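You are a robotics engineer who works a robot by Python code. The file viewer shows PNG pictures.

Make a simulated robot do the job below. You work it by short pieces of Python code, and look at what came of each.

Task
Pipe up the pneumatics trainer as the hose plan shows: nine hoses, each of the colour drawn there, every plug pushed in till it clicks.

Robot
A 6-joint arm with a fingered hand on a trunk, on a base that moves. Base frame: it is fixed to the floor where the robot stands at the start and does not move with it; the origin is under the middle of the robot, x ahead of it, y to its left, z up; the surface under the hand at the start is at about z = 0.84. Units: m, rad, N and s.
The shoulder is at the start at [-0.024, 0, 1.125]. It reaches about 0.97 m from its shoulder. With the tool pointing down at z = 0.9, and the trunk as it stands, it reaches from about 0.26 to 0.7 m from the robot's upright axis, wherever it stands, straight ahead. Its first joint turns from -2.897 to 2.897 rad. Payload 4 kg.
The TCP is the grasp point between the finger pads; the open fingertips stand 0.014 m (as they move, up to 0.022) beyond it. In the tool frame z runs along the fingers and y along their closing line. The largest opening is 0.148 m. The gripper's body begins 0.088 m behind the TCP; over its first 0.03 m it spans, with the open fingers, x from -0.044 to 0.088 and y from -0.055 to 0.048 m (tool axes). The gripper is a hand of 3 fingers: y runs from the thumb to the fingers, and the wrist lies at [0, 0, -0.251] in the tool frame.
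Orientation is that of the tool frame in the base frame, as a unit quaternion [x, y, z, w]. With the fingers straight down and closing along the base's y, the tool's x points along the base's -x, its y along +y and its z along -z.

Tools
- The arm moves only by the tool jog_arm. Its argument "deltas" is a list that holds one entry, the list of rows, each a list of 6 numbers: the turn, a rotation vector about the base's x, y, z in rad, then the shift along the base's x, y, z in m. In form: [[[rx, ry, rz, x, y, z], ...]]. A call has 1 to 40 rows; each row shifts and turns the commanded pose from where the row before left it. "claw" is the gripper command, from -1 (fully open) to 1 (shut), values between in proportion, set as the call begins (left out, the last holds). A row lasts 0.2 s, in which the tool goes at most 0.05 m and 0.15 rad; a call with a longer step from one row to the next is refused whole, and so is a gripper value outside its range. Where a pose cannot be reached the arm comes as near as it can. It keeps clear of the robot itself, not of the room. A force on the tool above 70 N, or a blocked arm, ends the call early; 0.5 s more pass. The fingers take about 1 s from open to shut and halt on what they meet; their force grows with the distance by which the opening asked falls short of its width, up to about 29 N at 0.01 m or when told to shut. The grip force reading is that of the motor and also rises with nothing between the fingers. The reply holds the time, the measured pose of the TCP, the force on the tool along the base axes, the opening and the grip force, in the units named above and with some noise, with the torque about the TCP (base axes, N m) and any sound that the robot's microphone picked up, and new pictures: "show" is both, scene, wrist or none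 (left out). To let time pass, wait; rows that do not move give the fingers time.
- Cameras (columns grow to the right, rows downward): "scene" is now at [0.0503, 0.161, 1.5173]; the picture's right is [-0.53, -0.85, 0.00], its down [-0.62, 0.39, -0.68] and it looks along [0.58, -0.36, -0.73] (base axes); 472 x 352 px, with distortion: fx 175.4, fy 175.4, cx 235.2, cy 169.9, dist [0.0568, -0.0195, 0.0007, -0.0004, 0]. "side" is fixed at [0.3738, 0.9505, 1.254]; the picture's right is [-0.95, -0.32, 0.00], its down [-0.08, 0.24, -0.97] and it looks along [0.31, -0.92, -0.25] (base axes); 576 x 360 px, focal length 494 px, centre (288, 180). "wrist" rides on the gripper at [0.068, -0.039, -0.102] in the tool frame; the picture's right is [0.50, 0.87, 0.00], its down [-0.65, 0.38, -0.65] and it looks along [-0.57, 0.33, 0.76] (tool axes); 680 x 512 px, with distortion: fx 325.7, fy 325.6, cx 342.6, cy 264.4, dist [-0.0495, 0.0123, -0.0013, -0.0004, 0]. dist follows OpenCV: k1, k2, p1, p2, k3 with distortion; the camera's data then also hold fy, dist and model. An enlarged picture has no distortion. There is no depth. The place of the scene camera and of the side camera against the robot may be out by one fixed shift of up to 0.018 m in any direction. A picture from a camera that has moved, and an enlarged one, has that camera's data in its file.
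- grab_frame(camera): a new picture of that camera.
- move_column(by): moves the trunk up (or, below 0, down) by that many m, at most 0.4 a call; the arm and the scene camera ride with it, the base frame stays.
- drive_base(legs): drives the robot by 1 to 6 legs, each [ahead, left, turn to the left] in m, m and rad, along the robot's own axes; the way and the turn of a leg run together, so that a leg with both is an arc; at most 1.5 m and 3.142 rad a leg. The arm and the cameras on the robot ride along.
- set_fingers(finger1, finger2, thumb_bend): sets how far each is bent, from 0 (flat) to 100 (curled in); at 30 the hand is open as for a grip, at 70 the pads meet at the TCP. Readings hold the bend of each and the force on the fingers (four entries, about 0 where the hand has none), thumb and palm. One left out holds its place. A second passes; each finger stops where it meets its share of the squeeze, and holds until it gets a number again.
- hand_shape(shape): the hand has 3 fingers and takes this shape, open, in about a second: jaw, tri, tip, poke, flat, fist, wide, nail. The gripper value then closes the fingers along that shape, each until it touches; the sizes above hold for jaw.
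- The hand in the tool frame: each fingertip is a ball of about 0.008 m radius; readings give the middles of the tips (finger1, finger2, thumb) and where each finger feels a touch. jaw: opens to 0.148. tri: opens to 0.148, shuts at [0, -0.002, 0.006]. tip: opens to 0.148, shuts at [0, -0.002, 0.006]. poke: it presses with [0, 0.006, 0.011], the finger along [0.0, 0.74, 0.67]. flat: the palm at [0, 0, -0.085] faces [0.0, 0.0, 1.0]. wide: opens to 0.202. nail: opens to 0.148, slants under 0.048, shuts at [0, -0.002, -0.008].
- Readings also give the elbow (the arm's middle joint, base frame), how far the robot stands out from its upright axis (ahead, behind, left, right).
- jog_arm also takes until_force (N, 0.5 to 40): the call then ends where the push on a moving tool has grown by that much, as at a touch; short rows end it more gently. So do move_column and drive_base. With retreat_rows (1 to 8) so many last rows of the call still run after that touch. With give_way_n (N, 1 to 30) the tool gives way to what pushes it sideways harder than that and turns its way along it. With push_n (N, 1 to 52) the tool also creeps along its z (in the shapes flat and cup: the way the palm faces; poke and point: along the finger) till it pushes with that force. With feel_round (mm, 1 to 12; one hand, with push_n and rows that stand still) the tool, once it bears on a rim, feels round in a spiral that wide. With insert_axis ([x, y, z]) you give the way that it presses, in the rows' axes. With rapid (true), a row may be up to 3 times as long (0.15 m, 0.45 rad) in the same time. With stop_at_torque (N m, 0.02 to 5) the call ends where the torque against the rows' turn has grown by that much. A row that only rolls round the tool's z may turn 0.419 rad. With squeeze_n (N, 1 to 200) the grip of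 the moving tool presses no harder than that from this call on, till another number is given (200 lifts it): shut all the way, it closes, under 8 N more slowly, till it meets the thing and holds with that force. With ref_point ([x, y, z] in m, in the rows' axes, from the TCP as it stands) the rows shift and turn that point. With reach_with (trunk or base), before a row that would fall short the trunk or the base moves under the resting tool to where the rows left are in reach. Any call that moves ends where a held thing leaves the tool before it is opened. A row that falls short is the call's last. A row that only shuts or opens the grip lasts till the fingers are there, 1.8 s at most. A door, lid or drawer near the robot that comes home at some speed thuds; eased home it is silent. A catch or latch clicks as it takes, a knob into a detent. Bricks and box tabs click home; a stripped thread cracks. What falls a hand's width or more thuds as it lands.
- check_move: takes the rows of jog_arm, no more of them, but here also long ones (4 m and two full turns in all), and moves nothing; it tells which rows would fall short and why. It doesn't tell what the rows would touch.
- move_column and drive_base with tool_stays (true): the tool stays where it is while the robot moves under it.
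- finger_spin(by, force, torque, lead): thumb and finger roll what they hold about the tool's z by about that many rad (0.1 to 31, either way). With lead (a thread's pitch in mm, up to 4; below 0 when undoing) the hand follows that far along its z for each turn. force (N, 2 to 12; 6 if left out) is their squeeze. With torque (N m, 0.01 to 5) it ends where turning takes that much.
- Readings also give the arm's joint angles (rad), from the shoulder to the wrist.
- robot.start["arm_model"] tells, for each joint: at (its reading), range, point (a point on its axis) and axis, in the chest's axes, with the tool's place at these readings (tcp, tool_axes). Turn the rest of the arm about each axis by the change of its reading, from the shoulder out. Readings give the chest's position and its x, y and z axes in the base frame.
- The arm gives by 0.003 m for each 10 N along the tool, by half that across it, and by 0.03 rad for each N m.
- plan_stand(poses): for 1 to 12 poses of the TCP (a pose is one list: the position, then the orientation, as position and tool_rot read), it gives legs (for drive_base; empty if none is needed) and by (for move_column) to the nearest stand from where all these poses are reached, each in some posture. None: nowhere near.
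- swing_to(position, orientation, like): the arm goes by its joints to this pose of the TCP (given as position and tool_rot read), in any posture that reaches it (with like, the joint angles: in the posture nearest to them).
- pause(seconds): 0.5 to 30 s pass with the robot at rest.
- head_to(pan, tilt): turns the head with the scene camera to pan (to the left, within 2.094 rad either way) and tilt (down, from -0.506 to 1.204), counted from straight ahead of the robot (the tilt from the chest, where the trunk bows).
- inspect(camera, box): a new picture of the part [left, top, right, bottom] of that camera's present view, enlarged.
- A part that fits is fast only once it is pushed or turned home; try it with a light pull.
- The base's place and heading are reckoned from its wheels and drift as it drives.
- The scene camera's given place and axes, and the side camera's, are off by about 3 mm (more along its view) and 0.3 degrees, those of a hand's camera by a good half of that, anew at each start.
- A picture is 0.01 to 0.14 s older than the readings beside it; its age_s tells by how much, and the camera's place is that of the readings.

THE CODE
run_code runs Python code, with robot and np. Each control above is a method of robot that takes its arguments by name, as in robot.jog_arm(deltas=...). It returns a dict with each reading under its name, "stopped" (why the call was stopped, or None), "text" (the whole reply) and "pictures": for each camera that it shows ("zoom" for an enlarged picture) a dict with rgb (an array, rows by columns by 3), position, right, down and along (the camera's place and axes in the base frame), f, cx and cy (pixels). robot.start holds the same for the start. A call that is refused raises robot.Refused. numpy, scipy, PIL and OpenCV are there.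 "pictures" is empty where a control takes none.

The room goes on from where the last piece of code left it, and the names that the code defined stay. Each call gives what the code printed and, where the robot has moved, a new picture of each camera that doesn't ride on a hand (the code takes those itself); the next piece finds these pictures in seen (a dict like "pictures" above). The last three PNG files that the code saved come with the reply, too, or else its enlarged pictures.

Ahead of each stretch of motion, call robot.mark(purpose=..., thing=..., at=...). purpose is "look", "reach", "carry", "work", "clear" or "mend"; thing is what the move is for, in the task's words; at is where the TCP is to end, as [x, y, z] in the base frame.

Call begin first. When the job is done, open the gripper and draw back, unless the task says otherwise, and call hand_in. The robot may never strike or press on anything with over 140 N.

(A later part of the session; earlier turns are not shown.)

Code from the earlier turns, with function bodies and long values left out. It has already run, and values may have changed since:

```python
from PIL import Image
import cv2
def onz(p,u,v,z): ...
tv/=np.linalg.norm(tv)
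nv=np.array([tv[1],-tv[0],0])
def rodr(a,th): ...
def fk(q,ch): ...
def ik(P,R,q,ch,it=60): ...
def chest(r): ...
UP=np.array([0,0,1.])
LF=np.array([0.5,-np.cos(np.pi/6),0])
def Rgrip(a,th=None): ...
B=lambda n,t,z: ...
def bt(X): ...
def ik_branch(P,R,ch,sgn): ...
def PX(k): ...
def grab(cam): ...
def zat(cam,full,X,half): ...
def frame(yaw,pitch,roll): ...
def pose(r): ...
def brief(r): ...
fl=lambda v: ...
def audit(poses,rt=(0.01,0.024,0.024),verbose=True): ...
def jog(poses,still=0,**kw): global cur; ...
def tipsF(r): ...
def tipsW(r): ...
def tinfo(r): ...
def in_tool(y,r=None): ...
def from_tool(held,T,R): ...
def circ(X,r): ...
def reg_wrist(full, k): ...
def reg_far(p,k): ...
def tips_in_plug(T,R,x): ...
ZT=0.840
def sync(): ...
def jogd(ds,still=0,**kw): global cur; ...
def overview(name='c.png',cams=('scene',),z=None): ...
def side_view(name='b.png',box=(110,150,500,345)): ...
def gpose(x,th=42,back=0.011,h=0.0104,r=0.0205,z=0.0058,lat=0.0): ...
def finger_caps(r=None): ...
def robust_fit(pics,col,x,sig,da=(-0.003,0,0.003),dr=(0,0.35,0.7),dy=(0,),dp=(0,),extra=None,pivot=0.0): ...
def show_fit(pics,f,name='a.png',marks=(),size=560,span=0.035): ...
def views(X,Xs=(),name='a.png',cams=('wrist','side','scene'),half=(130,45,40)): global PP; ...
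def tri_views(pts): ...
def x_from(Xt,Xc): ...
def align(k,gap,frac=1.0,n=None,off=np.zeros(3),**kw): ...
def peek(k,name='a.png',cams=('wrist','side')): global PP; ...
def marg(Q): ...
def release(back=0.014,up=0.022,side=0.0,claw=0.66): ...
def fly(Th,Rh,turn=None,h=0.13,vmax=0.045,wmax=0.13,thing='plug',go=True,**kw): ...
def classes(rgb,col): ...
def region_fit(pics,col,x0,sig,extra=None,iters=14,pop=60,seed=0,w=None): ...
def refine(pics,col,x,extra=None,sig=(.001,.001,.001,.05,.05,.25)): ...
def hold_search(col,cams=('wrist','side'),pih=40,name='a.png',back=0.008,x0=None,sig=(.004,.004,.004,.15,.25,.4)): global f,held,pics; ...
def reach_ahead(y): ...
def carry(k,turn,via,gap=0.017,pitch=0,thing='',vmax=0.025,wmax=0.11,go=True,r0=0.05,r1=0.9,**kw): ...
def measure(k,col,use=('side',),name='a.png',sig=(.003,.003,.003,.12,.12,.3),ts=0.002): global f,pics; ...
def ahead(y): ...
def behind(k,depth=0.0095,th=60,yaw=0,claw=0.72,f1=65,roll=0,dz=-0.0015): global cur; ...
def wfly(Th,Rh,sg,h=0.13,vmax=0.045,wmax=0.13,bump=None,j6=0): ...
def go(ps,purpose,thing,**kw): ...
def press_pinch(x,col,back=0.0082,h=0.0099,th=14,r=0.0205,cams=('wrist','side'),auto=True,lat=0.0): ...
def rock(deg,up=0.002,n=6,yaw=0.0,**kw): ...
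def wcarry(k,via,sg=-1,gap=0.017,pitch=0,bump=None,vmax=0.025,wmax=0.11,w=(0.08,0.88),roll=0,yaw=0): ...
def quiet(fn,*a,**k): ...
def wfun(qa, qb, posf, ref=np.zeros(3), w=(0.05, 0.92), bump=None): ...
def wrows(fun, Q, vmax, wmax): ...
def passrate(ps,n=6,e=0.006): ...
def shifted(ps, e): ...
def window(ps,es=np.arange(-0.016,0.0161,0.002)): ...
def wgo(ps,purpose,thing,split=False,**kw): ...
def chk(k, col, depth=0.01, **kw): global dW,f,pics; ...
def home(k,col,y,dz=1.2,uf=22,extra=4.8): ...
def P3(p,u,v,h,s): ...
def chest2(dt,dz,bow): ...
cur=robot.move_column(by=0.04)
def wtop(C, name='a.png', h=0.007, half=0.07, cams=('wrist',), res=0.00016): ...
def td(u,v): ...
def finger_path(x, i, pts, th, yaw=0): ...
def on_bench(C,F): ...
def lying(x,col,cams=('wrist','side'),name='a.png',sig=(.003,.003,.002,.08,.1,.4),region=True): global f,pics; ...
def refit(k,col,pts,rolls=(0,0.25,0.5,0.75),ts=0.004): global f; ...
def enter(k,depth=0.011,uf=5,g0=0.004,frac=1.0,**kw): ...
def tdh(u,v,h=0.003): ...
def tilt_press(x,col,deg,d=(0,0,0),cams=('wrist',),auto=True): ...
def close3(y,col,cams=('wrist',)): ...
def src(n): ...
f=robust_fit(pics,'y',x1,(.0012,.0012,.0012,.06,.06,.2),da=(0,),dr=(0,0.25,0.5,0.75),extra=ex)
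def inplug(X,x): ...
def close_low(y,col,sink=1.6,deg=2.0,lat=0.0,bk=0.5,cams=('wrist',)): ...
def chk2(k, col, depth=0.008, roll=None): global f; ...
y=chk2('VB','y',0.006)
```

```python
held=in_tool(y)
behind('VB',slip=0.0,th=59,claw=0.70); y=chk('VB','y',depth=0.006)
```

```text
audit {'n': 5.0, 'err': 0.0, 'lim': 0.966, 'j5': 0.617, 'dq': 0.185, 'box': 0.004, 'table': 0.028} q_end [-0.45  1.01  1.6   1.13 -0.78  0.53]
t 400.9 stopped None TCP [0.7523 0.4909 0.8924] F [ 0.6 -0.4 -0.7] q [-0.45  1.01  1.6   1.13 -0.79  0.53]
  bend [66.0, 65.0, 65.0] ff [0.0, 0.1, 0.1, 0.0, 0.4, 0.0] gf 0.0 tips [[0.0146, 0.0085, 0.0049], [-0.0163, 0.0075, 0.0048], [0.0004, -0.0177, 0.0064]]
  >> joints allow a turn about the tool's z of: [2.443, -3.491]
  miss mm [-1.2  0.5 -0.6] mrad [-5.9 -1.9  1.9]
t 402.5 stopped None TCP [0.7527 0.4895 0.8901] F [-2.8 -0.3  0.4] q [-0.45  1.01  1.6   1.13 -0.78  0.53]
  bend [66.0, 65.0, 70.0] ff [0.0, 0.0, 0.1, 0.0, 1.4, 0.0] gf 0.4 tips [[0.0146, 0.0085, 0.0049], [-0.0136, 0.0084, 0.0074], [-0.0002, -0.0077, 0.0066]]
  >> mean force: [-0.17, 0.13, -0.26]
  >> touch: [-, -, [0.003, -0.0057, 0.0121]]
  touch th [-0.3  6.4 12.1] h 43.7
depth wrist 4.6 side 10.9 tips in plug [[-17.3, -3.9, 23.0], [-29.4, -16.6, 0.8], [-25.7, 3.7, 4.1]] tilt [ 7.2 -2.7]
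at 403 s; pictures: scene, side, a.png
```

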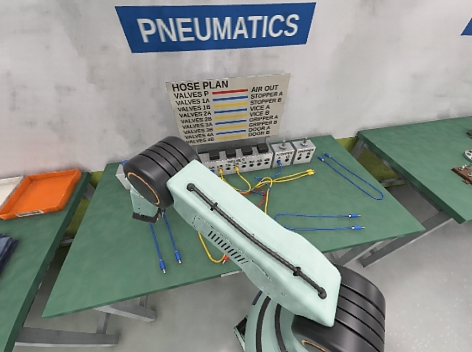

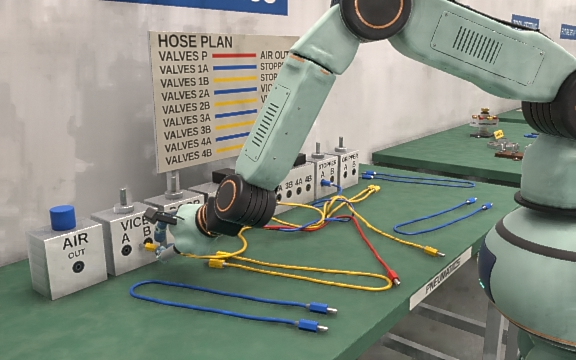

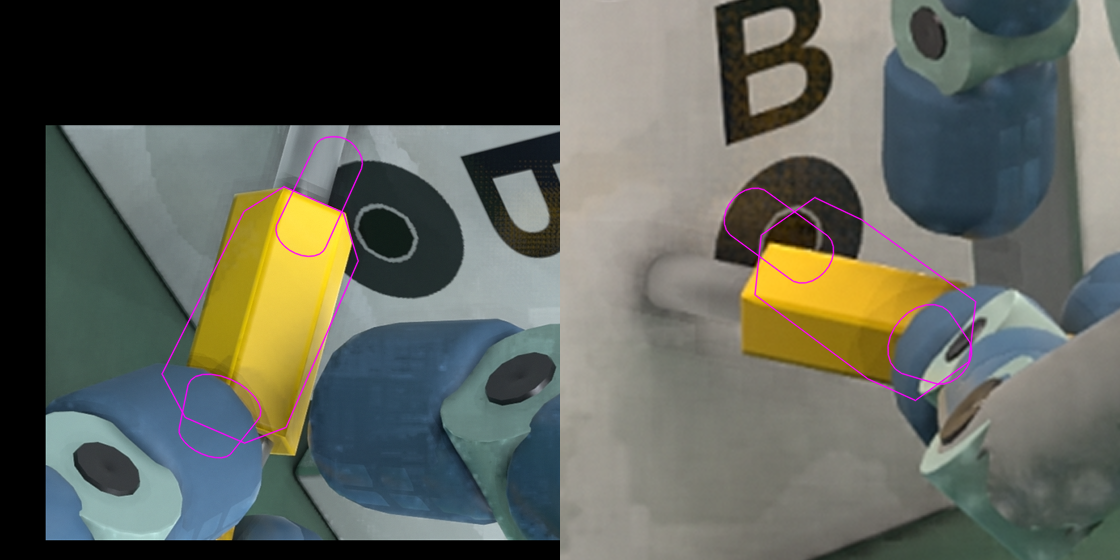

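```python
sync(); views(PX('VB')-0.03*nv,cams=('wrist','side'),half=(190,40))
Image.fromarray(cv2.resize(grab('wrist')['rgb'],None,fx=1.6,fy=1.6,interpolation=cv2.INTER_CUBIC)).save('b.png')
cur2=robot.grab_frame(camera='wrist'); print({k:v for k,v in cur2.items() if k not in('pictures','text')})
```

```text
{'stopped': None, 'taken': ''}
at 403 s; pictures: a.png, b.png
```

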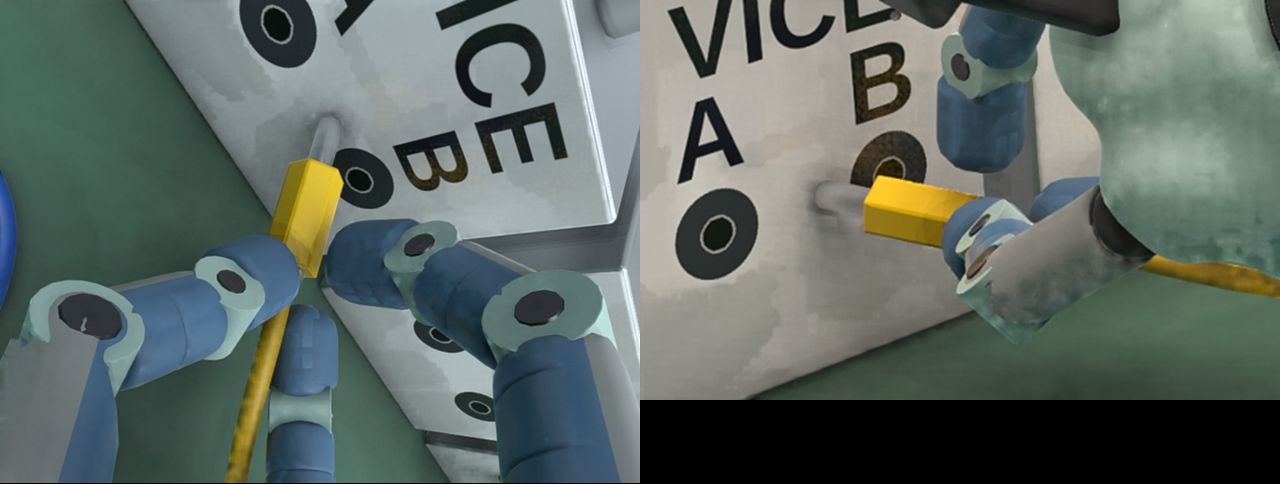

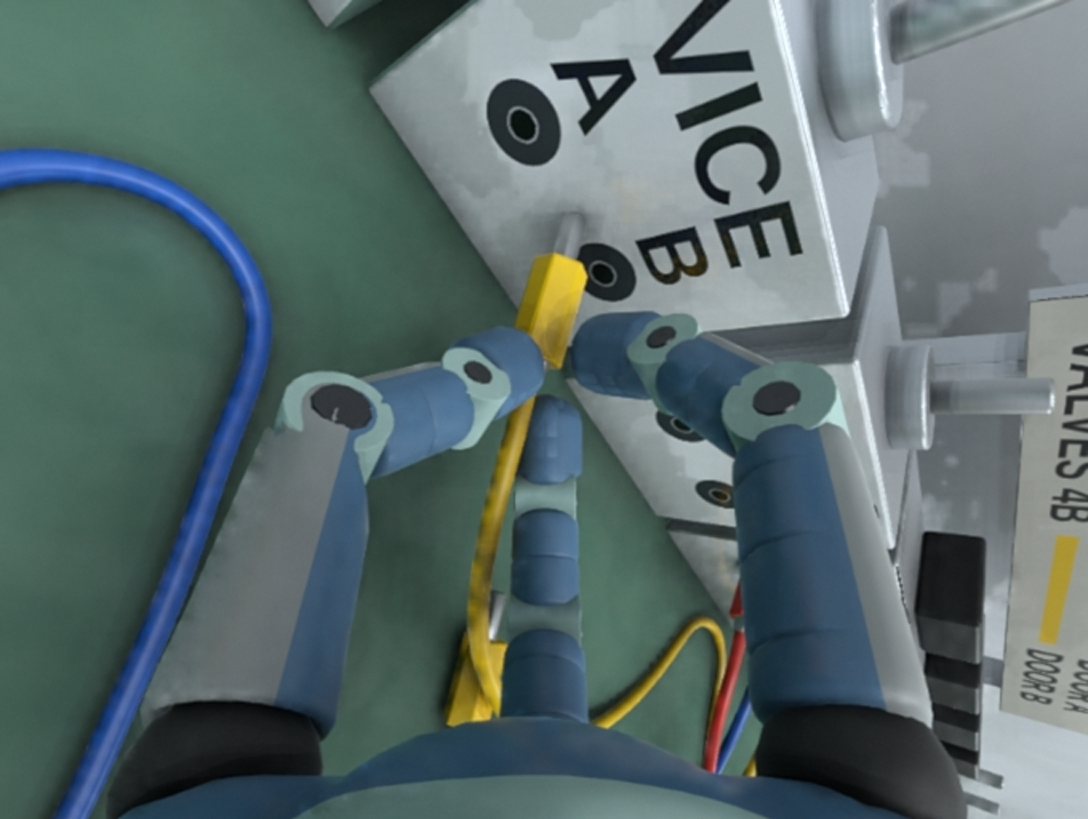

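```python
Xt=tri_views([(330,123),(820,193)]); Xr=tri_views([(312,167),(868,205)])
d=Xt-Xr; d/=np.linalg.norm(d); x0=np.r_[Xt-0.030*d,np.arctan2(d@tv,d@nv),np.arcsin(d[2]),0]; print(np.degrees(x0[3:5]))
Wc=grab('wrist'); dW=reg_wrist(Wc,'VB'); print(dW)
p=zat('wrist',Wc,np.array([x0[:3]-0.04*d,x0[:3]+0.035*d]),70); p['position']=p['position']+dW
q=zat('side',grab('side'),x0[:3],36); q['position']=q['position']+reg_far(q,'VB'); pics=[p,q]
x1,s_=region_fit(pics,'y',x0,np.array([.003,.003,.003,.12,.12,.5])); f=robust_fit(pics,'y',x1,(.0015,.0015,.0015,.08,.08,.3),da=(0,),dr=(0,0.35,0.7)); show_fit(pics,f,'a.png',span=0.045)
y=f['x'].copy(); print('tip vs port',bt(y[:3]+0.03*frame(*y[3:])[:,0]-PX('VB'))*1e3); y[:3]-=dW
F=frame(y[3],y[4],0); print([(F.T@(t-y[:3])*1e3).round(1).tolist() for t in tipsW(cur)])
for A,Bq,r in finger_caps(): print((F.T@(A-y[:3])*1e3).round(1),(F.T@(Bq-y[:3])*1e3).round(1))
```

```text
[0.8028 0.5113 0.0477] res mm 0.4
[0.7881 0.5078 0.0473] res mm 0.7
[13.3797  1.4373]
  wrist reg [ 1.6 -0.8 -0.7] [('VA', np.float64(11.21), 72), ('VB', np.float64(11.16), 53), ('DA', np.float64(11.22), 36)]
[ 0.0012 -0.0013 -0.0007]
   side reg [-0. -0.  0.] 2
plug [0.7784 0.4976 0.8838] [24.4  5.6 28.1] [126, 103] 0.29
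tip vs port [-0.863  20.1706  1.8201]
[[-12.4, -2.4, 21.5], [-29.8, -11.0, 0.9], [-20.0, 7.4, 3.3]]
[-11.1  -2.8  24.4] [-12.5  -1.2  43.3]
[-12.5  -1.2  43.3] [-22.    4.8  78.3]
[-32.5 -12.8   0.2] [-50.7 -16.8   3.6]
[-50.7 -16.8   3.6] [-88.2 -22.   12.6]
[-20.4  10.5   2.3] [-29.1  27.3   4.3]
[-29.1  27.3   4.3] [-48.6  66.4   8.2]
at 403 s; pictures: a.png
```

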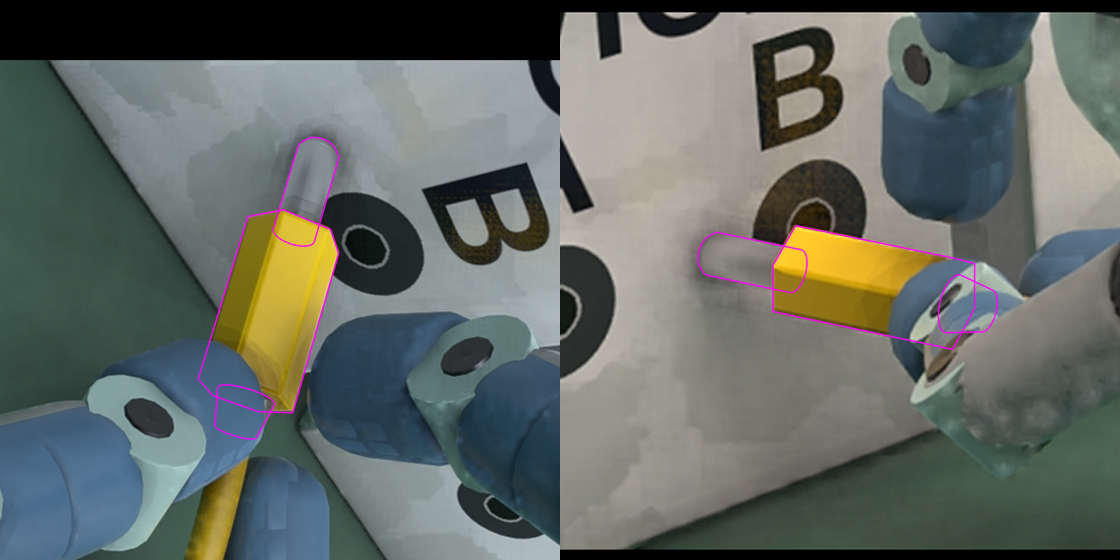

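```python
robot.mark(purpose='mend',thing='yellow hose plug that slipped out of VICE B',at=fl(pose(cur)[0]))
cur=robot.set_fingers(finger2=70); brief(cur); tinfo(cur); sync(); print(tipsF(cur).round(1).tolist())
def free_fit(k,col,y,name='a.png',sig=(.003,.003,.003,.15,.15,.5),reg=True):
    global dW,pics,f,held
    sync(); Wc=grab('wrist')
    if reg: dW=reg_wrist(Wc,k)
    x0=y.copy(); x0[:3]+=dW; d=frame(*x0[3:])[:,0]
    p=zat('wrist',Wc,np.array([x0[:3]-0.04*d,x0[:3]+0.035*d]),70); p['position']=p['position']+dW
    q=zat('side',grab('side'),x0[:3],36); q['position']=q['position']+reg_far(q,k); pics=[p,q]
    x1,s_=region_fit(pics,col,x0,np.array(sig)); f=robust_fit(pics,col,x1,(.0015,.0015,.0015,.08,.08,.3),da=(0,),dr=(0,0.35,0.7)); show_fit(pics,f,name,span=0.045,marks=[circ(PX(k),0.004)])
    y=f['x'].copy(); print('tip vs port',(bt(y[:3]+0.03*frame(*y[3:])[:,0]-PX(k))*1e3).round(1)); y[:3]-=dW; held=in_tool(y)
    F=frame(y[3],y[4],0); print('tips',[(F.T@(t-y[:3])*1e3).round(1).tolist() for t in tipsW(cur)]); return y
y=free_fit('VB','y',y)
```

```text
t 404.5 stopped None TCP [0.7521 0.4895 0.8903] F [-4.1 -0.8 -0.8] q [-0.45  1.01  1.6   1.13 -0.78  0.53]
  bend [66.0, 65.0, 70.0] ff [0.0, 0.1, 0.0, 0.1, 2.6, 0.0] gf 1.0 tips [[0.0146, 0.0085, 0.0049], [-0.0118, 0.008, 0.0093], [-0.0005, -0.0083, 0.0067]]
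  >> mean force: [-3.26, 0.45, -0.02]
  >> touch: [-, -, [0.0026, -0.0086, 0.0131]]
  touch th [-2.   8.7 13.1] h 41.8
[[16.9, -0.1, 4.9], [-6.2, -12.8, 9.3], [-4.6, 6.9, 6.7]]
  wrist reg [ 1.5 -0.8 -0.7] [('VA', np.float64(11.2), 72), ('VB', np.float64(11.15), 53), ('DA', np.float64(11.21), 34)]
   side reg [-0. -0.  0.] 2
plug [0.7784 0.4975 0.8839] [24.4  5.3 88.1] [130, 103] 0.28
tip vs port [-0.8 20.1  1.7]
tips [[-12.8, -2.1, 21.5], [-27.4, -10.5, 0.7], [-20.4, 8.1, 2.7]]
at 405 s; pictures: scene, side, a.png
```

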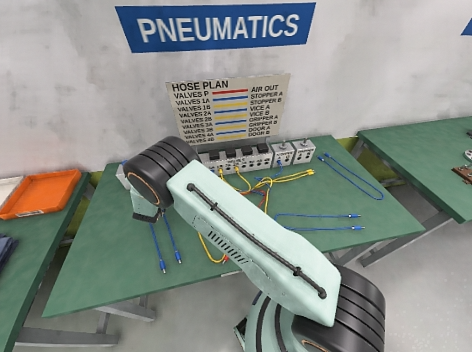

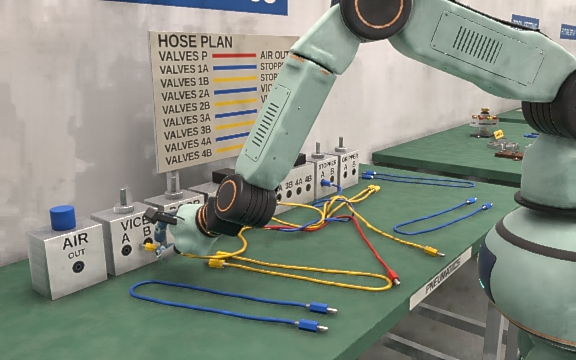

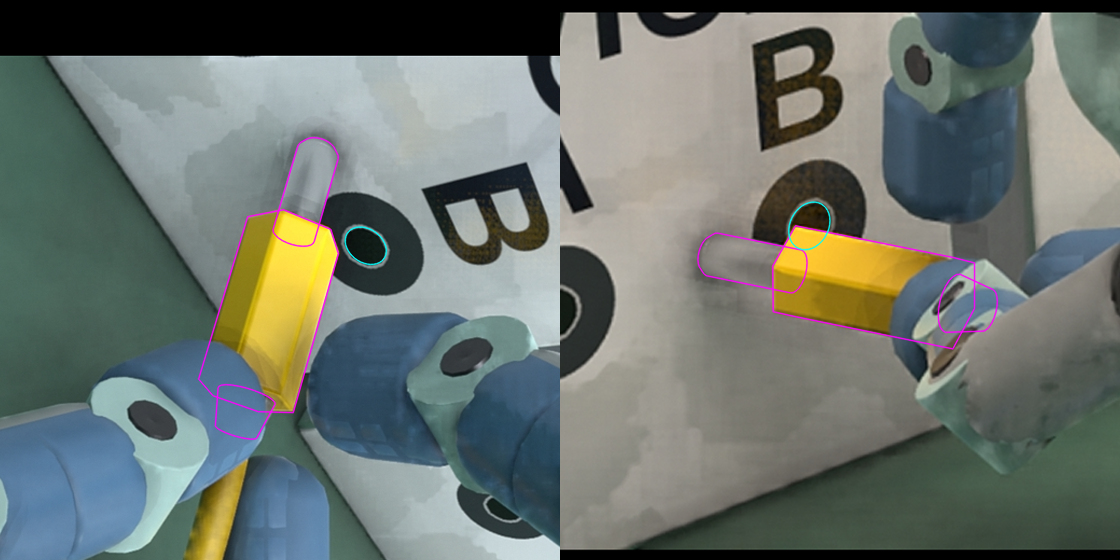

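```python
jogd([(-1.5,0,0),(-2.5,0,0),(-3,0,0)],still=2); print(tipsF(cur).round(1).tolist())
views(PX('VB')-0.03*nv,cams=('wrist','side'),half=(130,36),name='b.png')
```

```text
t 405.7 stopped None TCP [0.7468 0.4912 0.8924] F [0.4 0.  0.2] q [-0.46  1.    1.61  1.13 -0.79  0.54]
  bend [66.0, 66.0, 70.0] ff [0.0, 0.0, 0.0, 0.0, 0.0, 0.0] gf 0.0 tips [[0.0146, 0.0085, 0.0049], [-0.0118, 0.008, 0.0093], [-0.0005, -0.0083, 0.0067]]
  >> mean force: [-0.13, -0.35, 0.09]
  >> joints allow a turn about the tool's z of: [2.443, -3.491]
  moved [-5.6 -1.  -1.6]
[[16.9, -0.1, 4.9], [-6.2, -12.8, 9.3], [-4.6, 6.9, 6.7]]
at 406 s; pictures: scene, side, b.png
```

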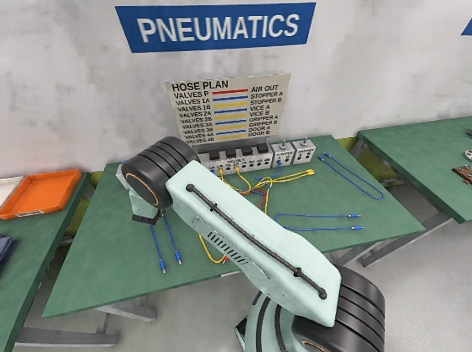

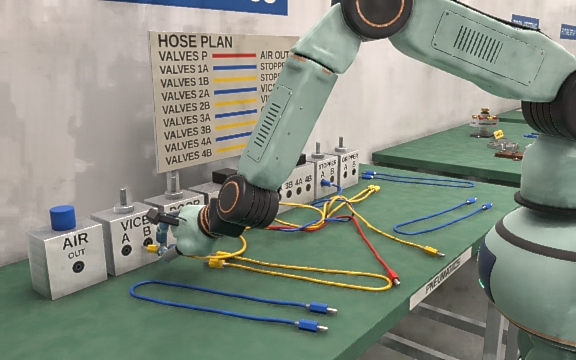

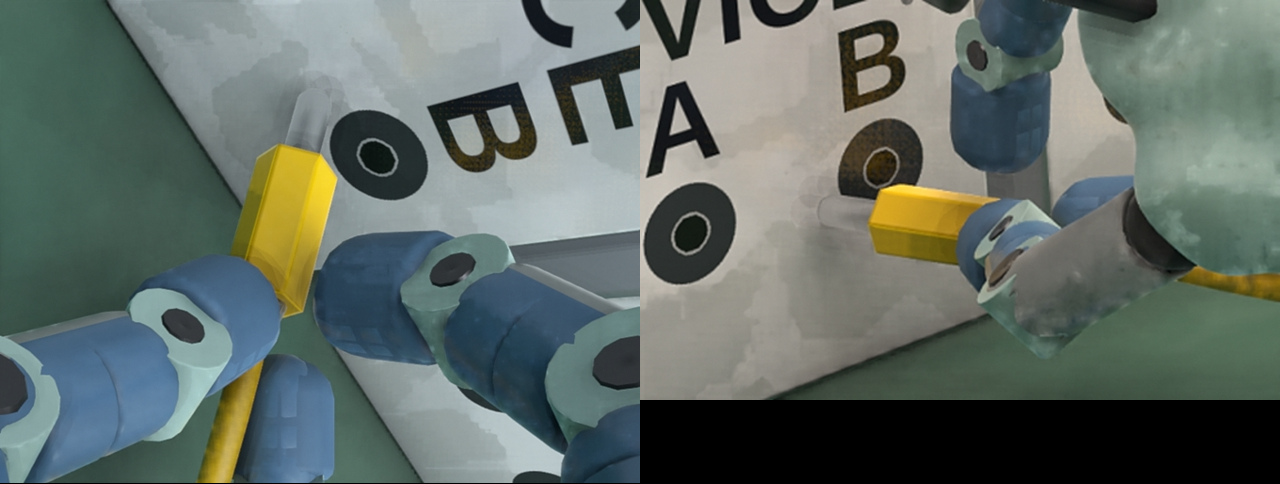

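```python
x0=from_tool(held,*pose(cur)); y=free_fit('VB','y',x0,name='b.png')
align('VB',0.009); print(tipsF(cur).round(1).tolist())
y=free_fit('VB','y',from_tool(held,*pose(cur)),sig=(.004,.004,.004,.2,.2,.5))
```

```text
wrist reg [1.9 0.3 0.1] [('VA', np.float64(11.2), 72), ('VB', np.float64(11.16), 72)]
   side reg [-0. -0.  0.] 2
plug [0.7737 0.4969 0.8817] [ 21.7   0.8 133.3] [115, 99] 0.31
tip vs port [-4.8 18.2 -2.8]
tips [[-14.5, -2.0, 21.7], [-27.0, -11.0, -0.1], [-21.0, 7.9, 2.4]]
audit {'n': 7.0, 'err': 0.0, 'lim': 0.949, 'j5': 0.808, 'dq': 0.117, 'box': 0.04, 'table': 0.028} q_end [-0.54  1.11  1.32  1.7  -1.    0.26]
t 407.4 stopped None TCP [0.7399 0.4933 0.8957] F [ 0.2 -0.   0.3] q [-0.54  1.11  1.31  1.7  -1.    0.25]
  bend [66.0, 65.0, 70.0] ff [0.0, 0.0, 0.0, 0.1, 0.3, 0.0] gf 0.2 tips [[0.0146, 0.0085, 0.0049], [-0.0118, 0.008, 0.0093], [-0.0005, -0.0083, 0.0067]]
  >> joints allow a turn about the tool's z of: [2.618, -3.142]
  miss mm [1.  1.1 0.9] mrad [-0.7 -0.9  1.4]
[[16.9, -0.1, 4.9], [-6.2, -12.8, 9.3], [-4.6, 6.9, 6.7]]
  wrist reg [ 1.4 -0.5  0.4] [('VA', np.float64(11.21), 72), ('VB', np.float64(11.17), 69), ('DA', np.float64(11.2), 47)]
   side reg [0. 0. 0.] 1
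plug [0.7681 0.4896 0.8852] [  1.9   0.5 187.9] [121, 46] 0.33
tip vs port [-8.3  0.8  0.6]
tips [[-15.1, -1.3, 22.4], [-28.1, -9.9, 0.7], [-21.5, 8.8, 3.2]]
at 407 s; pictures: scene, side, b.png, a.png
```

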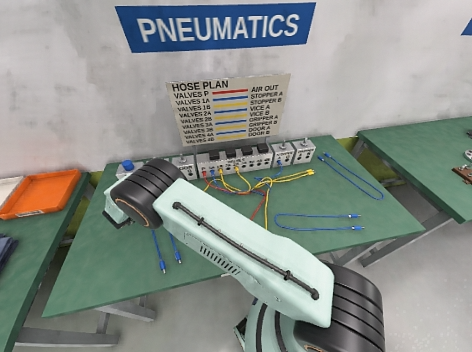

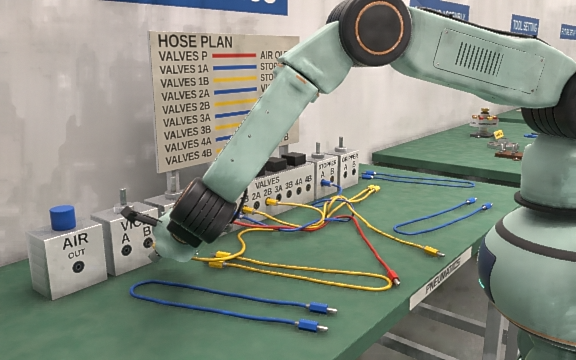

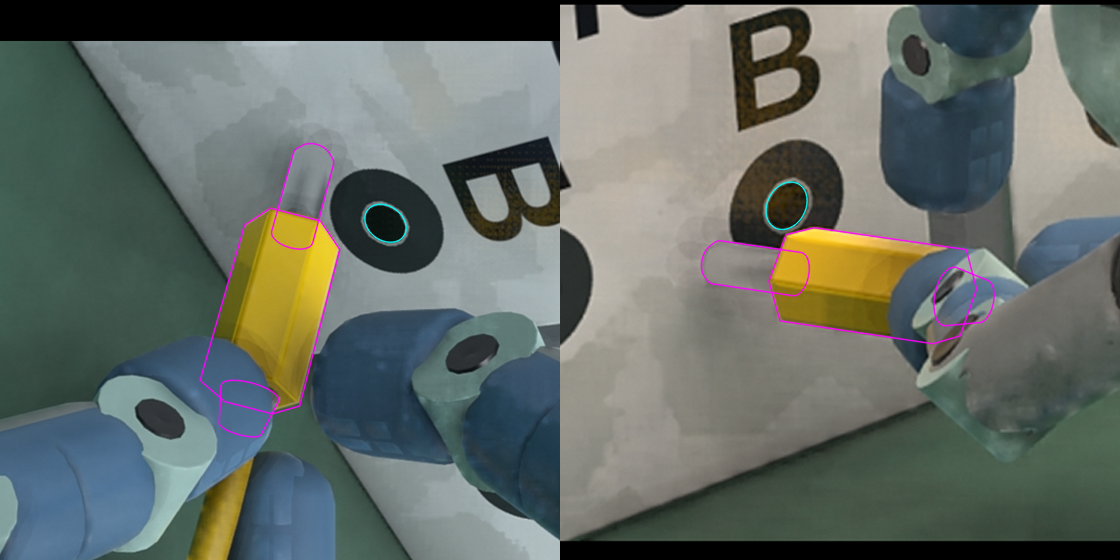

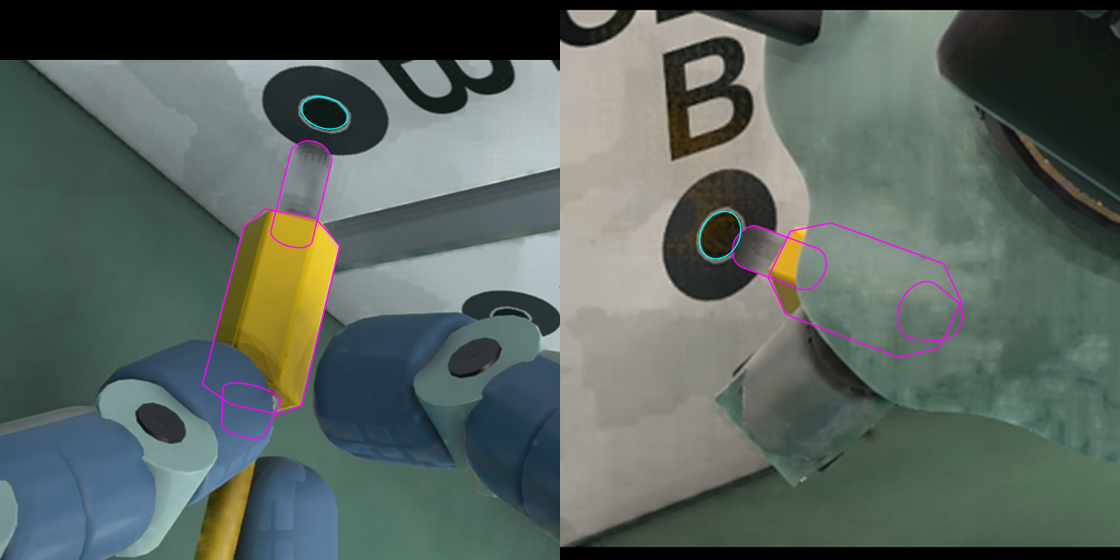

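```python
enter('VB',depth=0.0125,uf=7,frac=0); y=chk2('VB','y',0.011,roll=0.1)
```

```text
audit {'n': 11.0, 'err': 0.0, 'lim': 0.921, 'j5': 0.987, 'dq': 0.006, 'box': 0.026, 'table': 0.031} q_end [-0.51  1.14  1.25  1.71 -0.99  0.21]
t 410.1 stopped None TCP [0.7582 0.4933 0.8961] F [-3.6  0.9 -0.2] q [-0.52  1.14  1.24  1.71 -0.99  0.2 ]
  bend [66.0, 66.0, 70.0] ff [0.0, 0.0, 0.1, 0.0, 2.5, 0.0] gf 1.1 tips [[0.0146, 0.0085, 0.0049], [-0.0098, 0.0093, 0.0078], [-0.0002, -0.0069, 0.0065]]
  >> touch: [-, -, [0.0008, -0.0081, 0.0144]]
  >> joints allow a turn about the tool's z of: [2.793, -3.142]
  miss mm [-2.   0.8  1.3] mrad [0.6 2.  2.9]
  touch th [-3.4  7.4 14.4] h 45.2
tip depth by held [10.1  2.3  0.9] [[16.9, -0.1, 4.9], [-3.8, -13.0, 7.8], [-3.6, 5.9, 6.5]]
plug [0.7846 0.4893 0.8845] [ 3.2 -0.2 12.8] [92] 0.33
depth 9.6 tips in plug [[-14.7, 1.2, 23.0], [-27.8, -7.2, 3.9], [-20.9, 10.3, 4.6]] tilt [ 3.2 -0.2]
at 410 s; pictures: scene, side, a.png
```

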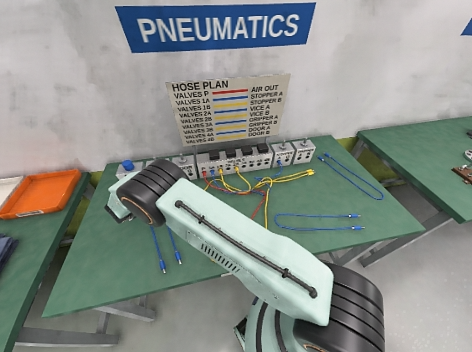

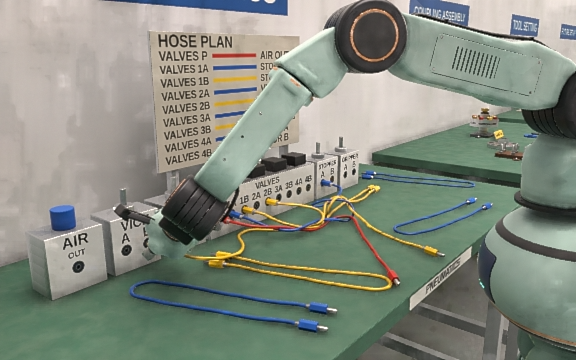

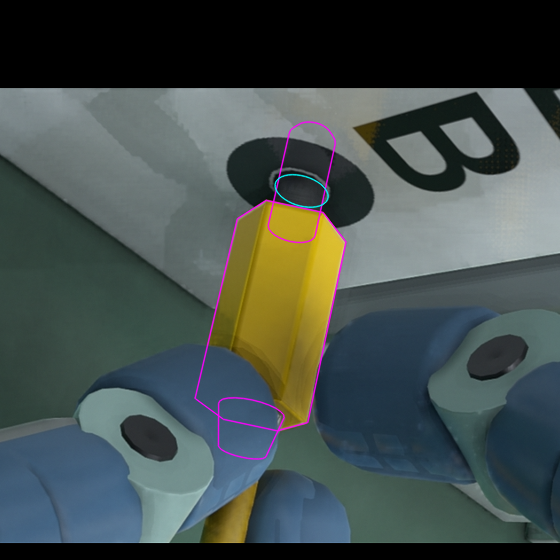

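```python
Ta,Ra=pose(cur); P=tipsW(cur)[2]; ps=[]
for s,dn in ((0.5,0.0),(1,0.5)):
    Q=rodr(UP,np.radians(12*s)); ps.append((P+Q@(Ta-P)+(dn*nv-1.8*s*tv-2.2*s*UP)*1e-3,Q@Ra))
T1,R1=ps[-1]; ps+=[(T1+0.0021*i*nv,R1) for i in range(1,6)]
robot.mark(purpose='work',thing='push the plug home in VICE B',at=fl(ps[-1][0])); audit(ps)
jog(ps,until_force=22,squeeze_n=5); tinfo(cur); sync(); print(tipsF(cur).round(1).tolist()); y=chk('VB','y',depth=0.015)
```

```text
audit {'n': 7.0, 'err': 0.0, 'lim': 0.967, 'j5': 0.831, 'dq': 0.154, 'box': 0.016, 'table': 0.03} q_end [-0.47  1.07  1.42  1.42 -0.83  0.33]
t 412.1 stopped None TCP [0.7676 0.4905 0.8952] F [-11.7   1.7   0.3] q [-0.47  1.07  1.42  1.44 -0.83  0.33]
  bend [66.0, 66.0, 70.0] ff [0.0, 0.0, 0.0, 0.1, 6.3, 0.1] gf 2.9 tips [[0.0146, 0.0085, 0.0049], [-0.0104, 0.0072, 0.0087], [0.0003, -0.008, 0.0069]]
  >> touch: [-, -, [0.0014, -0.0064, 0.0116]]
  >> joints allow a turn about the tool's z of: [2.618, -3.316]
  >> heard: snap
  miss mm [-2.  -1.   1.7] mrad [ 1.7  2.9 -4.9]
  touch th [-2.   6.2 11.6] h 47.3
[[16.9, -0.1, 4.9], [-5.4, -11.4, 8.7], [-3.7, 7.1, 6.9]]
depth wrist 14.6 side 15.4 tips in plug [[-11.7, 0.3, 21.9], [-22.4, -9.3, 1.0], [-19.3, 9.0, 3.2]] tilt [2.  1.4]
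at 412 s; pictures: scene, side, a.png
```

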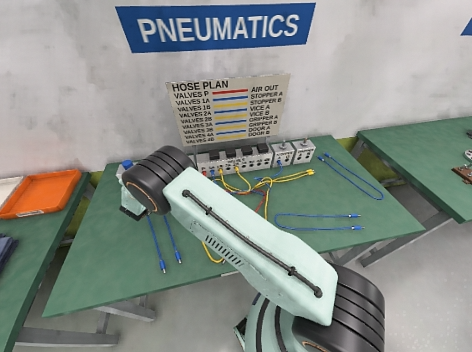

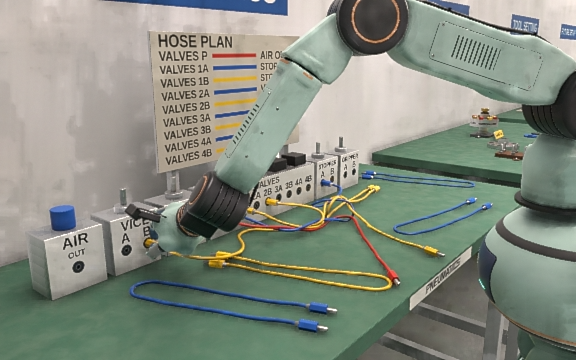

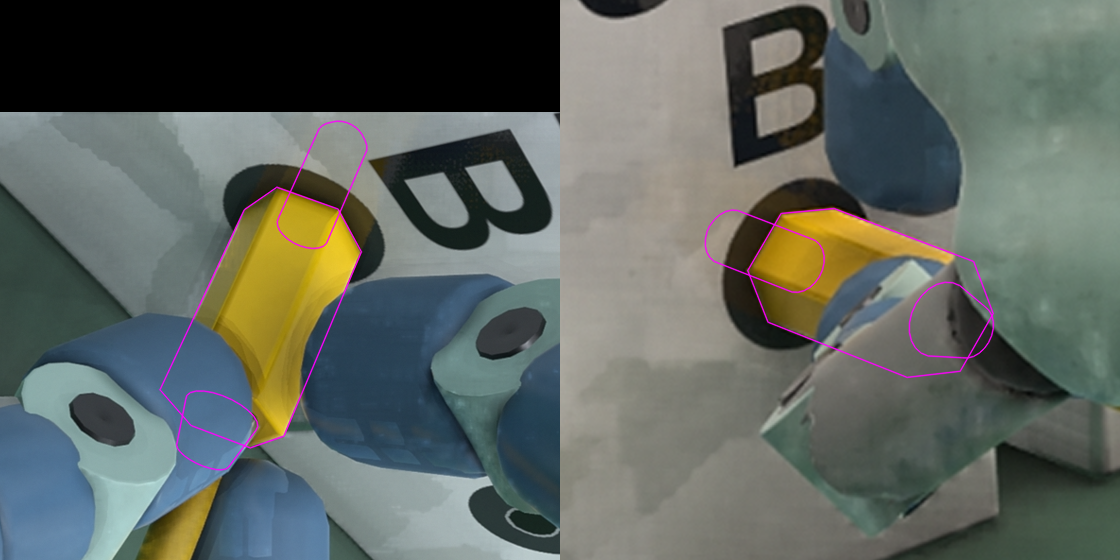

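```python
DONE=['1A','SA','P','1B','2B','VB']
release(claw=0.64); side_view('b.png'); overview('c.png');
```

```text
t 413.2 stopped None TCP [0.753  0.4907 0.9163] F [-0.2 -0.6  0.2] q [-0.49  1.    1.49  1.44 -0.85  0.34]
  bend [63.0, 63.0, 63.0] ff [0.1, 0.0, 0.0, 0.1, 0.1, 0.1] gf 0.1 tips [[0.018, 0.0099, 0.0062], [-0.0187, 0.0097, 0.0064], [-0.0006, -0.0204, 0.006]]
  >> joints allow a turn about the tool's z of: [2.618, -3.316]
  moved [-13.   -1.4  23.2]
at 413 s; pictures: scene, side, b.png, c.png
```

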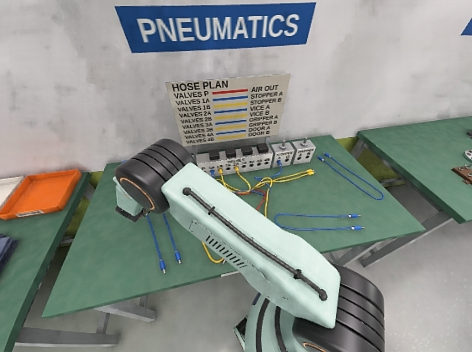

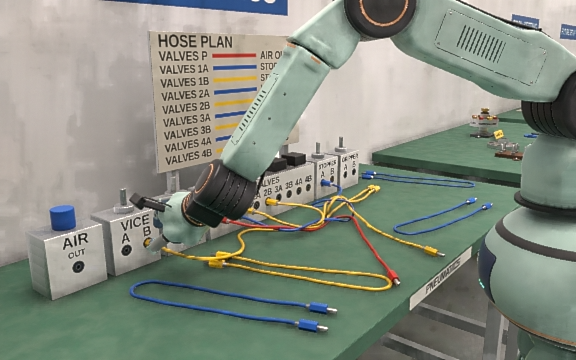

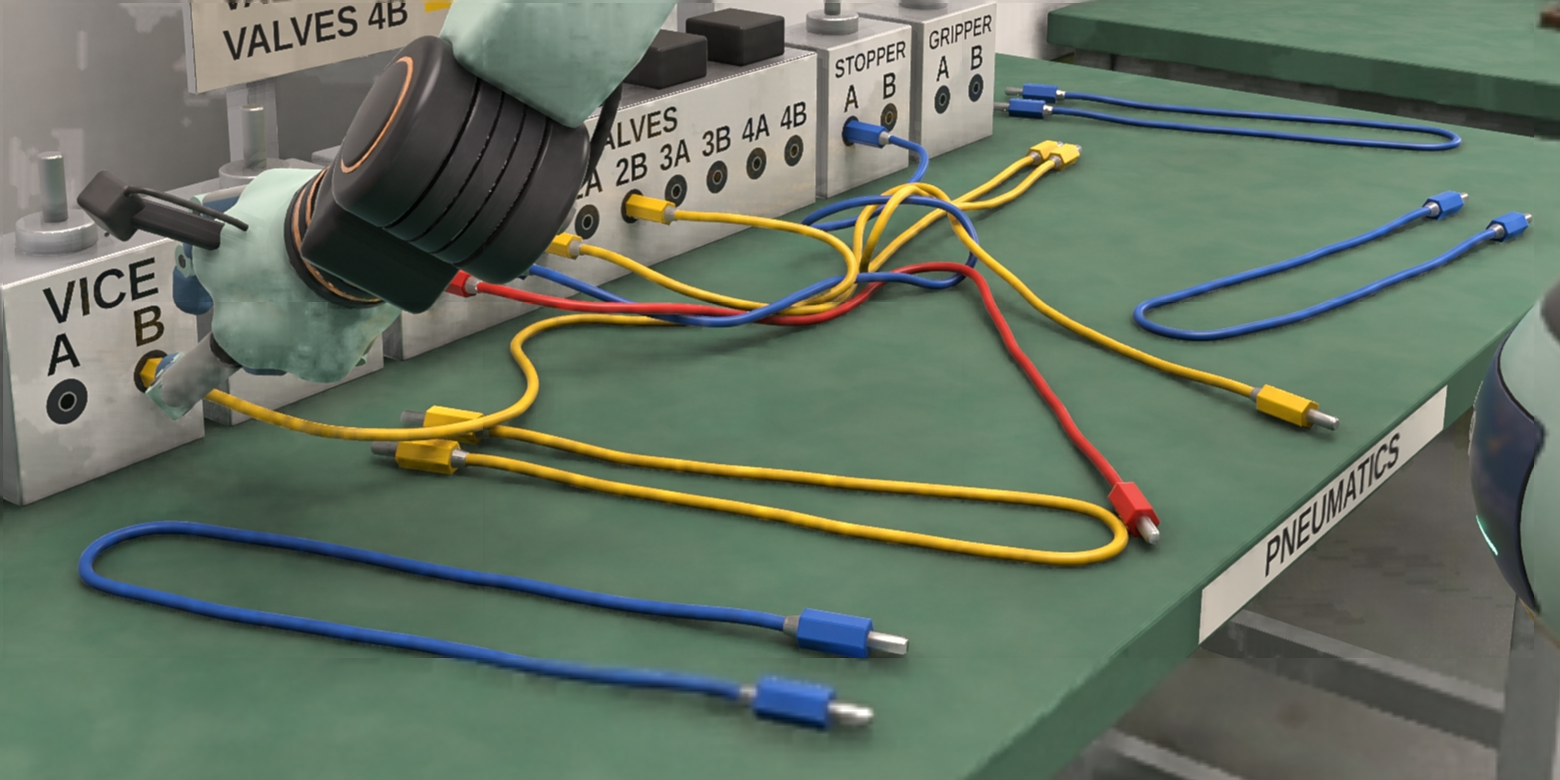

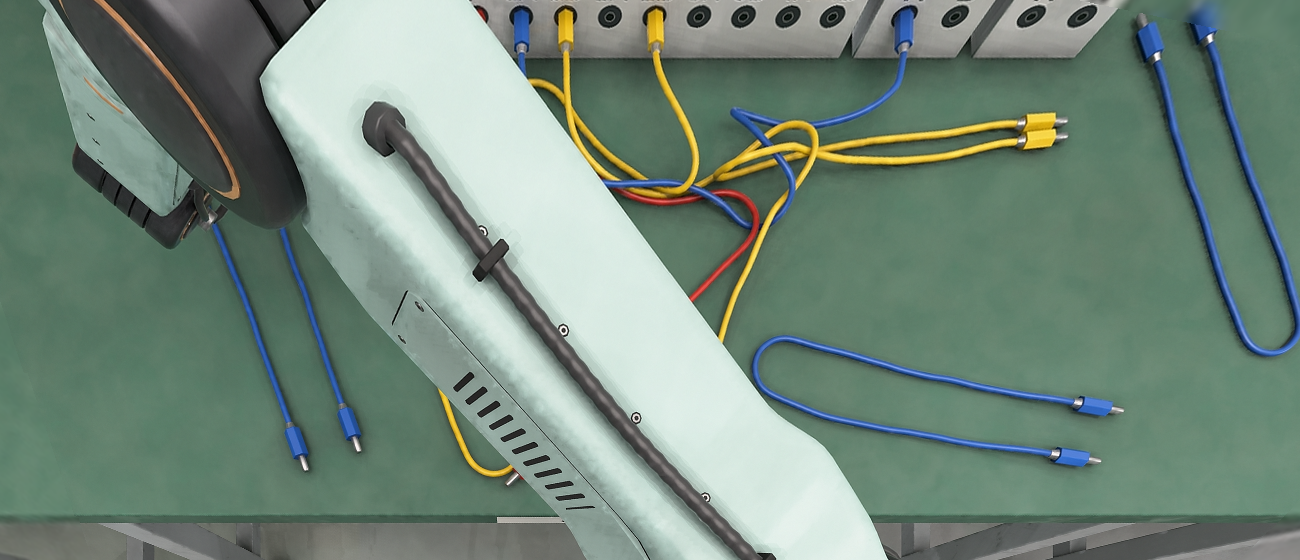

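```python
def side_plug(tip,rear,col,name='a.png',cams=('side',)):
    # tip, rear: points in the side_view picture
    global f,pics
    D=grab('side'); Xt=onz(D,110+tip[0]/4,150+tip[1]/4,ZT+0.007); Xr=onz(D,110+rear[0]/4,150+rear[1]/4,ZT+0.007); x=x_from(Xt,Xr); print(bt(x[:3]),np.degrees(x[3]),np.linalg.norm(Xt-Xr))
    pics=[zat(c,grab(c),x[:3],{'side':30,'scene':26}[c]) for c in cams]
    x,_=region_fit(pics,col,x,np.array([.004,.004,.0005,.15,.03,.4]),extra=on_bench,iters=10,pop=50)
    f=robust_fit(pics,col,x,(.002,.002,.0007,.08,.03,.3),da=(0,),dr=(0,),dp=(0,),extra=on_bench); show_fit(pics,f,name,size=480); return f['x'].copy()
xp=side_plug((1337,424),(1254,393),'y')
xr=side_plug((1153,540),(1118,482),'r',name='b.png')
for x in (xp,xr):
    ch=chest(cur)
    for th in (14,30,50):
        T,R=gpose(x,th=th,back=0.008); q=ik_branch(T,R,ch,1); print(th,None if q is None else q.round(2))
```

```text
[0.3914 0.0923 0.847 ] 166.53397754424486 0.051431696657195984
plug [0.39   0.0953 0.8478] [166.5  -0.1 -25.3] [154] 0.26
[0.3979 0.2493 0.847 ] 132.62872775383403 0.06017136173869521
plug [0.3957 0.2525 0.8471] [134.5   0.3   1.2] [127] 0.3
14 [ 0.41  0.56  2.55  0.34  0.22 -2.25]
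30 [ 0.45  0.67  2.33  0.18  0.6  -2.13]
50 [ 0.47  0.87  2.06  0.14  1.03 -2.11]
14 [-0.04  0.56  2.51  1.19  0.24 -2.09]
30 [ 0.16  0.65  2.4   0.99  0.54 -2.08]
50 [ 0.31  0.84  2.22  0.84  0.9  -2.09]
at 413 s; pictures: a.png, b.png
```

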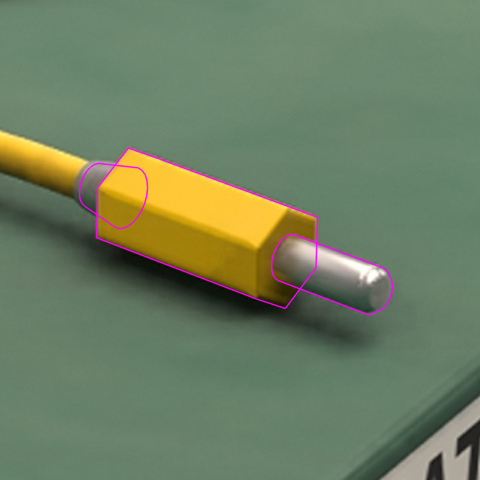

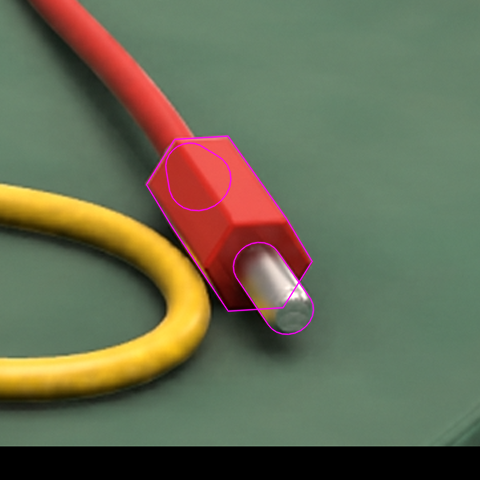

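```python
ch0=chest(cur); base_t=bt(np.r_[cur['robot x, y, heading'][:2],0]) if 'robot x, y, heading' in cur else None
print([k for k in cur if 'robot' in k or 'base' in k],base_t)
def chest_at(t,n=0.18,dz=0): return (ch0[0]+(t-0.1)*tv+(n-0.18)*nv+dz*UP,ch0[1])
def hand_yaw(q,ch):
    p,R,_,_=fk(q,ch); l=R@LF; return np.arctan2(-l@nv,l@tv)
def job_ok(n,t,yaw,port,turn,st):
    ch=chest_at(st); x=np.r_[B(n,t,ZT+0.007),np.radians(yaw),0,0]; out=[]
    R1=Rgrip(nv,np.radians(58)); T1=PX(port)-0.03*nv+0.008*UP
    for sb in (-1,1):
        qb=ik_branch(T1,R1,ch,sb)
        if qb is None: continue
        for sa in (-1,1):
            ps_=[gpose(x,th=th,back=0.008) for th in np.linspace(50,14,7)]; qa=ik_branch(*ps_[0],ch,sa)
            if qa is None: continue
            Q=[qa]
            for P_ in ps_[1:]: Q.append(ik(*P_,Q[-1],ch)[0])
            Q=np.array(Q); yw=np.unwrap([hand_yaw(qa+(qb-qa)*s,ch) for s in np.linspace(0,1,30)]); tr=np.degrees(yw[-1]-yw[0])
            if abs(tr-turn)<90: out.append((min(marg(Q)[0],marg(qb[None])[0]),'-+'[sa>0]+'-+'[sb>0],np.abs(Q[:,4]).min(),abs(qb[4]),qb[2],marg(Q[:1])[0]))
    return sorted(out,reverse=True)
JOBS={'Y2r':(0.39,0.095,166,'SB',194),'Red':(0.396,0.2525,134,'AIR',-134),'Y4a':(0.69,-0.23,-88,'3B',88),'Y4b':(0.675,-0.23,-88,'GB',88),'Y1l':(0.695,0.416,21,'DB',-21),'Y1r':(0.715,0.385,15,'4B',-15),'B1l':(0.42,0.485,200,'VA',-200),'B1r':(0.44,0.43,200,'2A',160),'B1r cw':(0.44,0.43,200,'2A',-200),'B3f':(0.44,-0.29,-98,'4A',98),'B3n':(0.39,-0.27,-98,'DA',98),'B3n cw':(0.39,-0.27,-98,'DA',-262),'B4l':(0.80,-0.34,18,'3A',-18),'B4r':(0.82,-0.39,18,'GA',-18)}
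for nm,j in JOBS.items():
    s=nm.ljust(7)
    for st in (-0.2,-0.1,0.0,0.1,0.2,0.3,0.38,0.46):
        o=[v for v in job_ok(*j,st) if v[0]>0.0]; o.sort(key=lambda v:-(min(v[0],0.3)+(0.2 if v[1][1]=='-' else 0)))
        s+=f' |{st:5.2f} '+(f'{o[0][1]} m{o[0][0]:.2f} j{o[0][2]:.2f}' if o else '      none    ')
    print(s)
```

```text
['robot x, y, heading'] [0.1769 0.1008 0.    ]
Y2r     |-0.20       none     |-0.10       none     | 0.00       none     | 0.10       none     | 0.20       none     | 0.30       none     | 0.38       none     | 0.46       none    
Red     |-0.20       none     |-0.10       none     | 0.00       none     | 0.10 +- m0.05 j0.24 | 0.20       none     | 0.30 +- m0.03 j0.25 | 0.38 +- m0.13 j0.32 | 0.46 +- m0.28 j0.43
Y4a     |-0.20 -- m0.14 j0.58 |-0.10 -- m0.14 j0.54 | 0.00 -- m0.09 j0.54 | 0.10 -- m0.01 j0.54 | 0.20       none     | 0.30       none     | 0.38 +- m0.06 j0.60 | 0.46 +- m0.22 j0.72
Y4b     |-0.20 -- m0.16 j0.55 |-0.10 -- m0.16 j0.50 | 0.00 -- m0.11 j0.50 | 0.10 -- m0.03 j0.51 | 0.20       none     | 0.30       none     | 0.38       none     | 0.46       none    
Y1l     |-0.20 +- m0.01 j0.49 |-0.10       none     | 0.00       none     | 0.10       none     | 0.20 -- m0.37 j0.09 | 0.30       none     | 0.38 +- m0.18 j0.14 | 0.46 +- m0.33 j0.21
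Y1r     |-0.20       none     |-0.10       none     | 0.00       none     | 0.10       none     | 0.20 -- m0.40 j0.08 | 0.30       none     | 0.38 +- m0.12 j0.13 | 0.46 +- m0.35 j0.21
B1l     |-0.20       none     |-0.10       none     | 0.00 +- m0.11 j0.92 | 0.10 +- m0.45 j0.72 | 0.20 +- m0.51 j0.56 | 0.30 +- m0.30 j0.43 | 0.38 +- m0.18 j0.35 | 0.46 +- m0.11 j0.29
B1r     |-0.20       none     |-0.10       none     | 0.00 ++ m0.22 j0.84 | 0.10       none     | 0.20       none     | 0.30       none     | 0.38       none     | 0.46       none    
B1r cw  |-0.20       none     |-0.10       none     | 0.00 +- m0.28 j0.84 | 0.10 +- m0.46 j0.66 | 0.20 +- m0.44 j0.53 | 0.30 +- m0.27 j0.41 | 0.38 +- m0.19 j0.35 | 0.46 +- m0.16 j0.32
B3f     |-0.20 -- m0.02 j0.21 |-0.10 -- m0.08 j0.19 | 0.00 -- m0.18 j0.15 | 0.10 -- m0.32 j0.20 | 0.20 -- m0.00 j0.26 | 0.30       none     | 0.38       none     | 0.46       none    
B3n     |-0.20       none     |-0.10       none     | 0.00 -- m0.02 j0.17 | 0.10 -- m0.16 j0.12 | 0.20 -- m0.07 j0.17 | 0.30       none     | 0.38       none     | 0.46       none    
B3n cw  |-0.20       none     |-0.10       none     | 0.00 +- m0.02 j0.17 | 0.10       none     | 0.20       none     | 0.30       none     | 0.38       none     | 0.46       none    
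B4l     |-0.20 +- m0.72 j0.36 |-0.10 +- m0.59 j0.49 | 0.00 +- m0.47 j0.65 | 0.10 +- m0.38 j0.86 | 0.20       none     | 0.30       none     | 0.38       none     | 0.46       none    
B4r     |-0.20 +- m0.44 j0.43 |-0.10 +- m0.50 j0.58 | 0.00 +- m0.39 j0.77 | 0.10       none     | 0.20       none     | 0.30       none     | 0.38       none     | 0.46       none
at 413 s; pictures: none, as the robot has not moved
```

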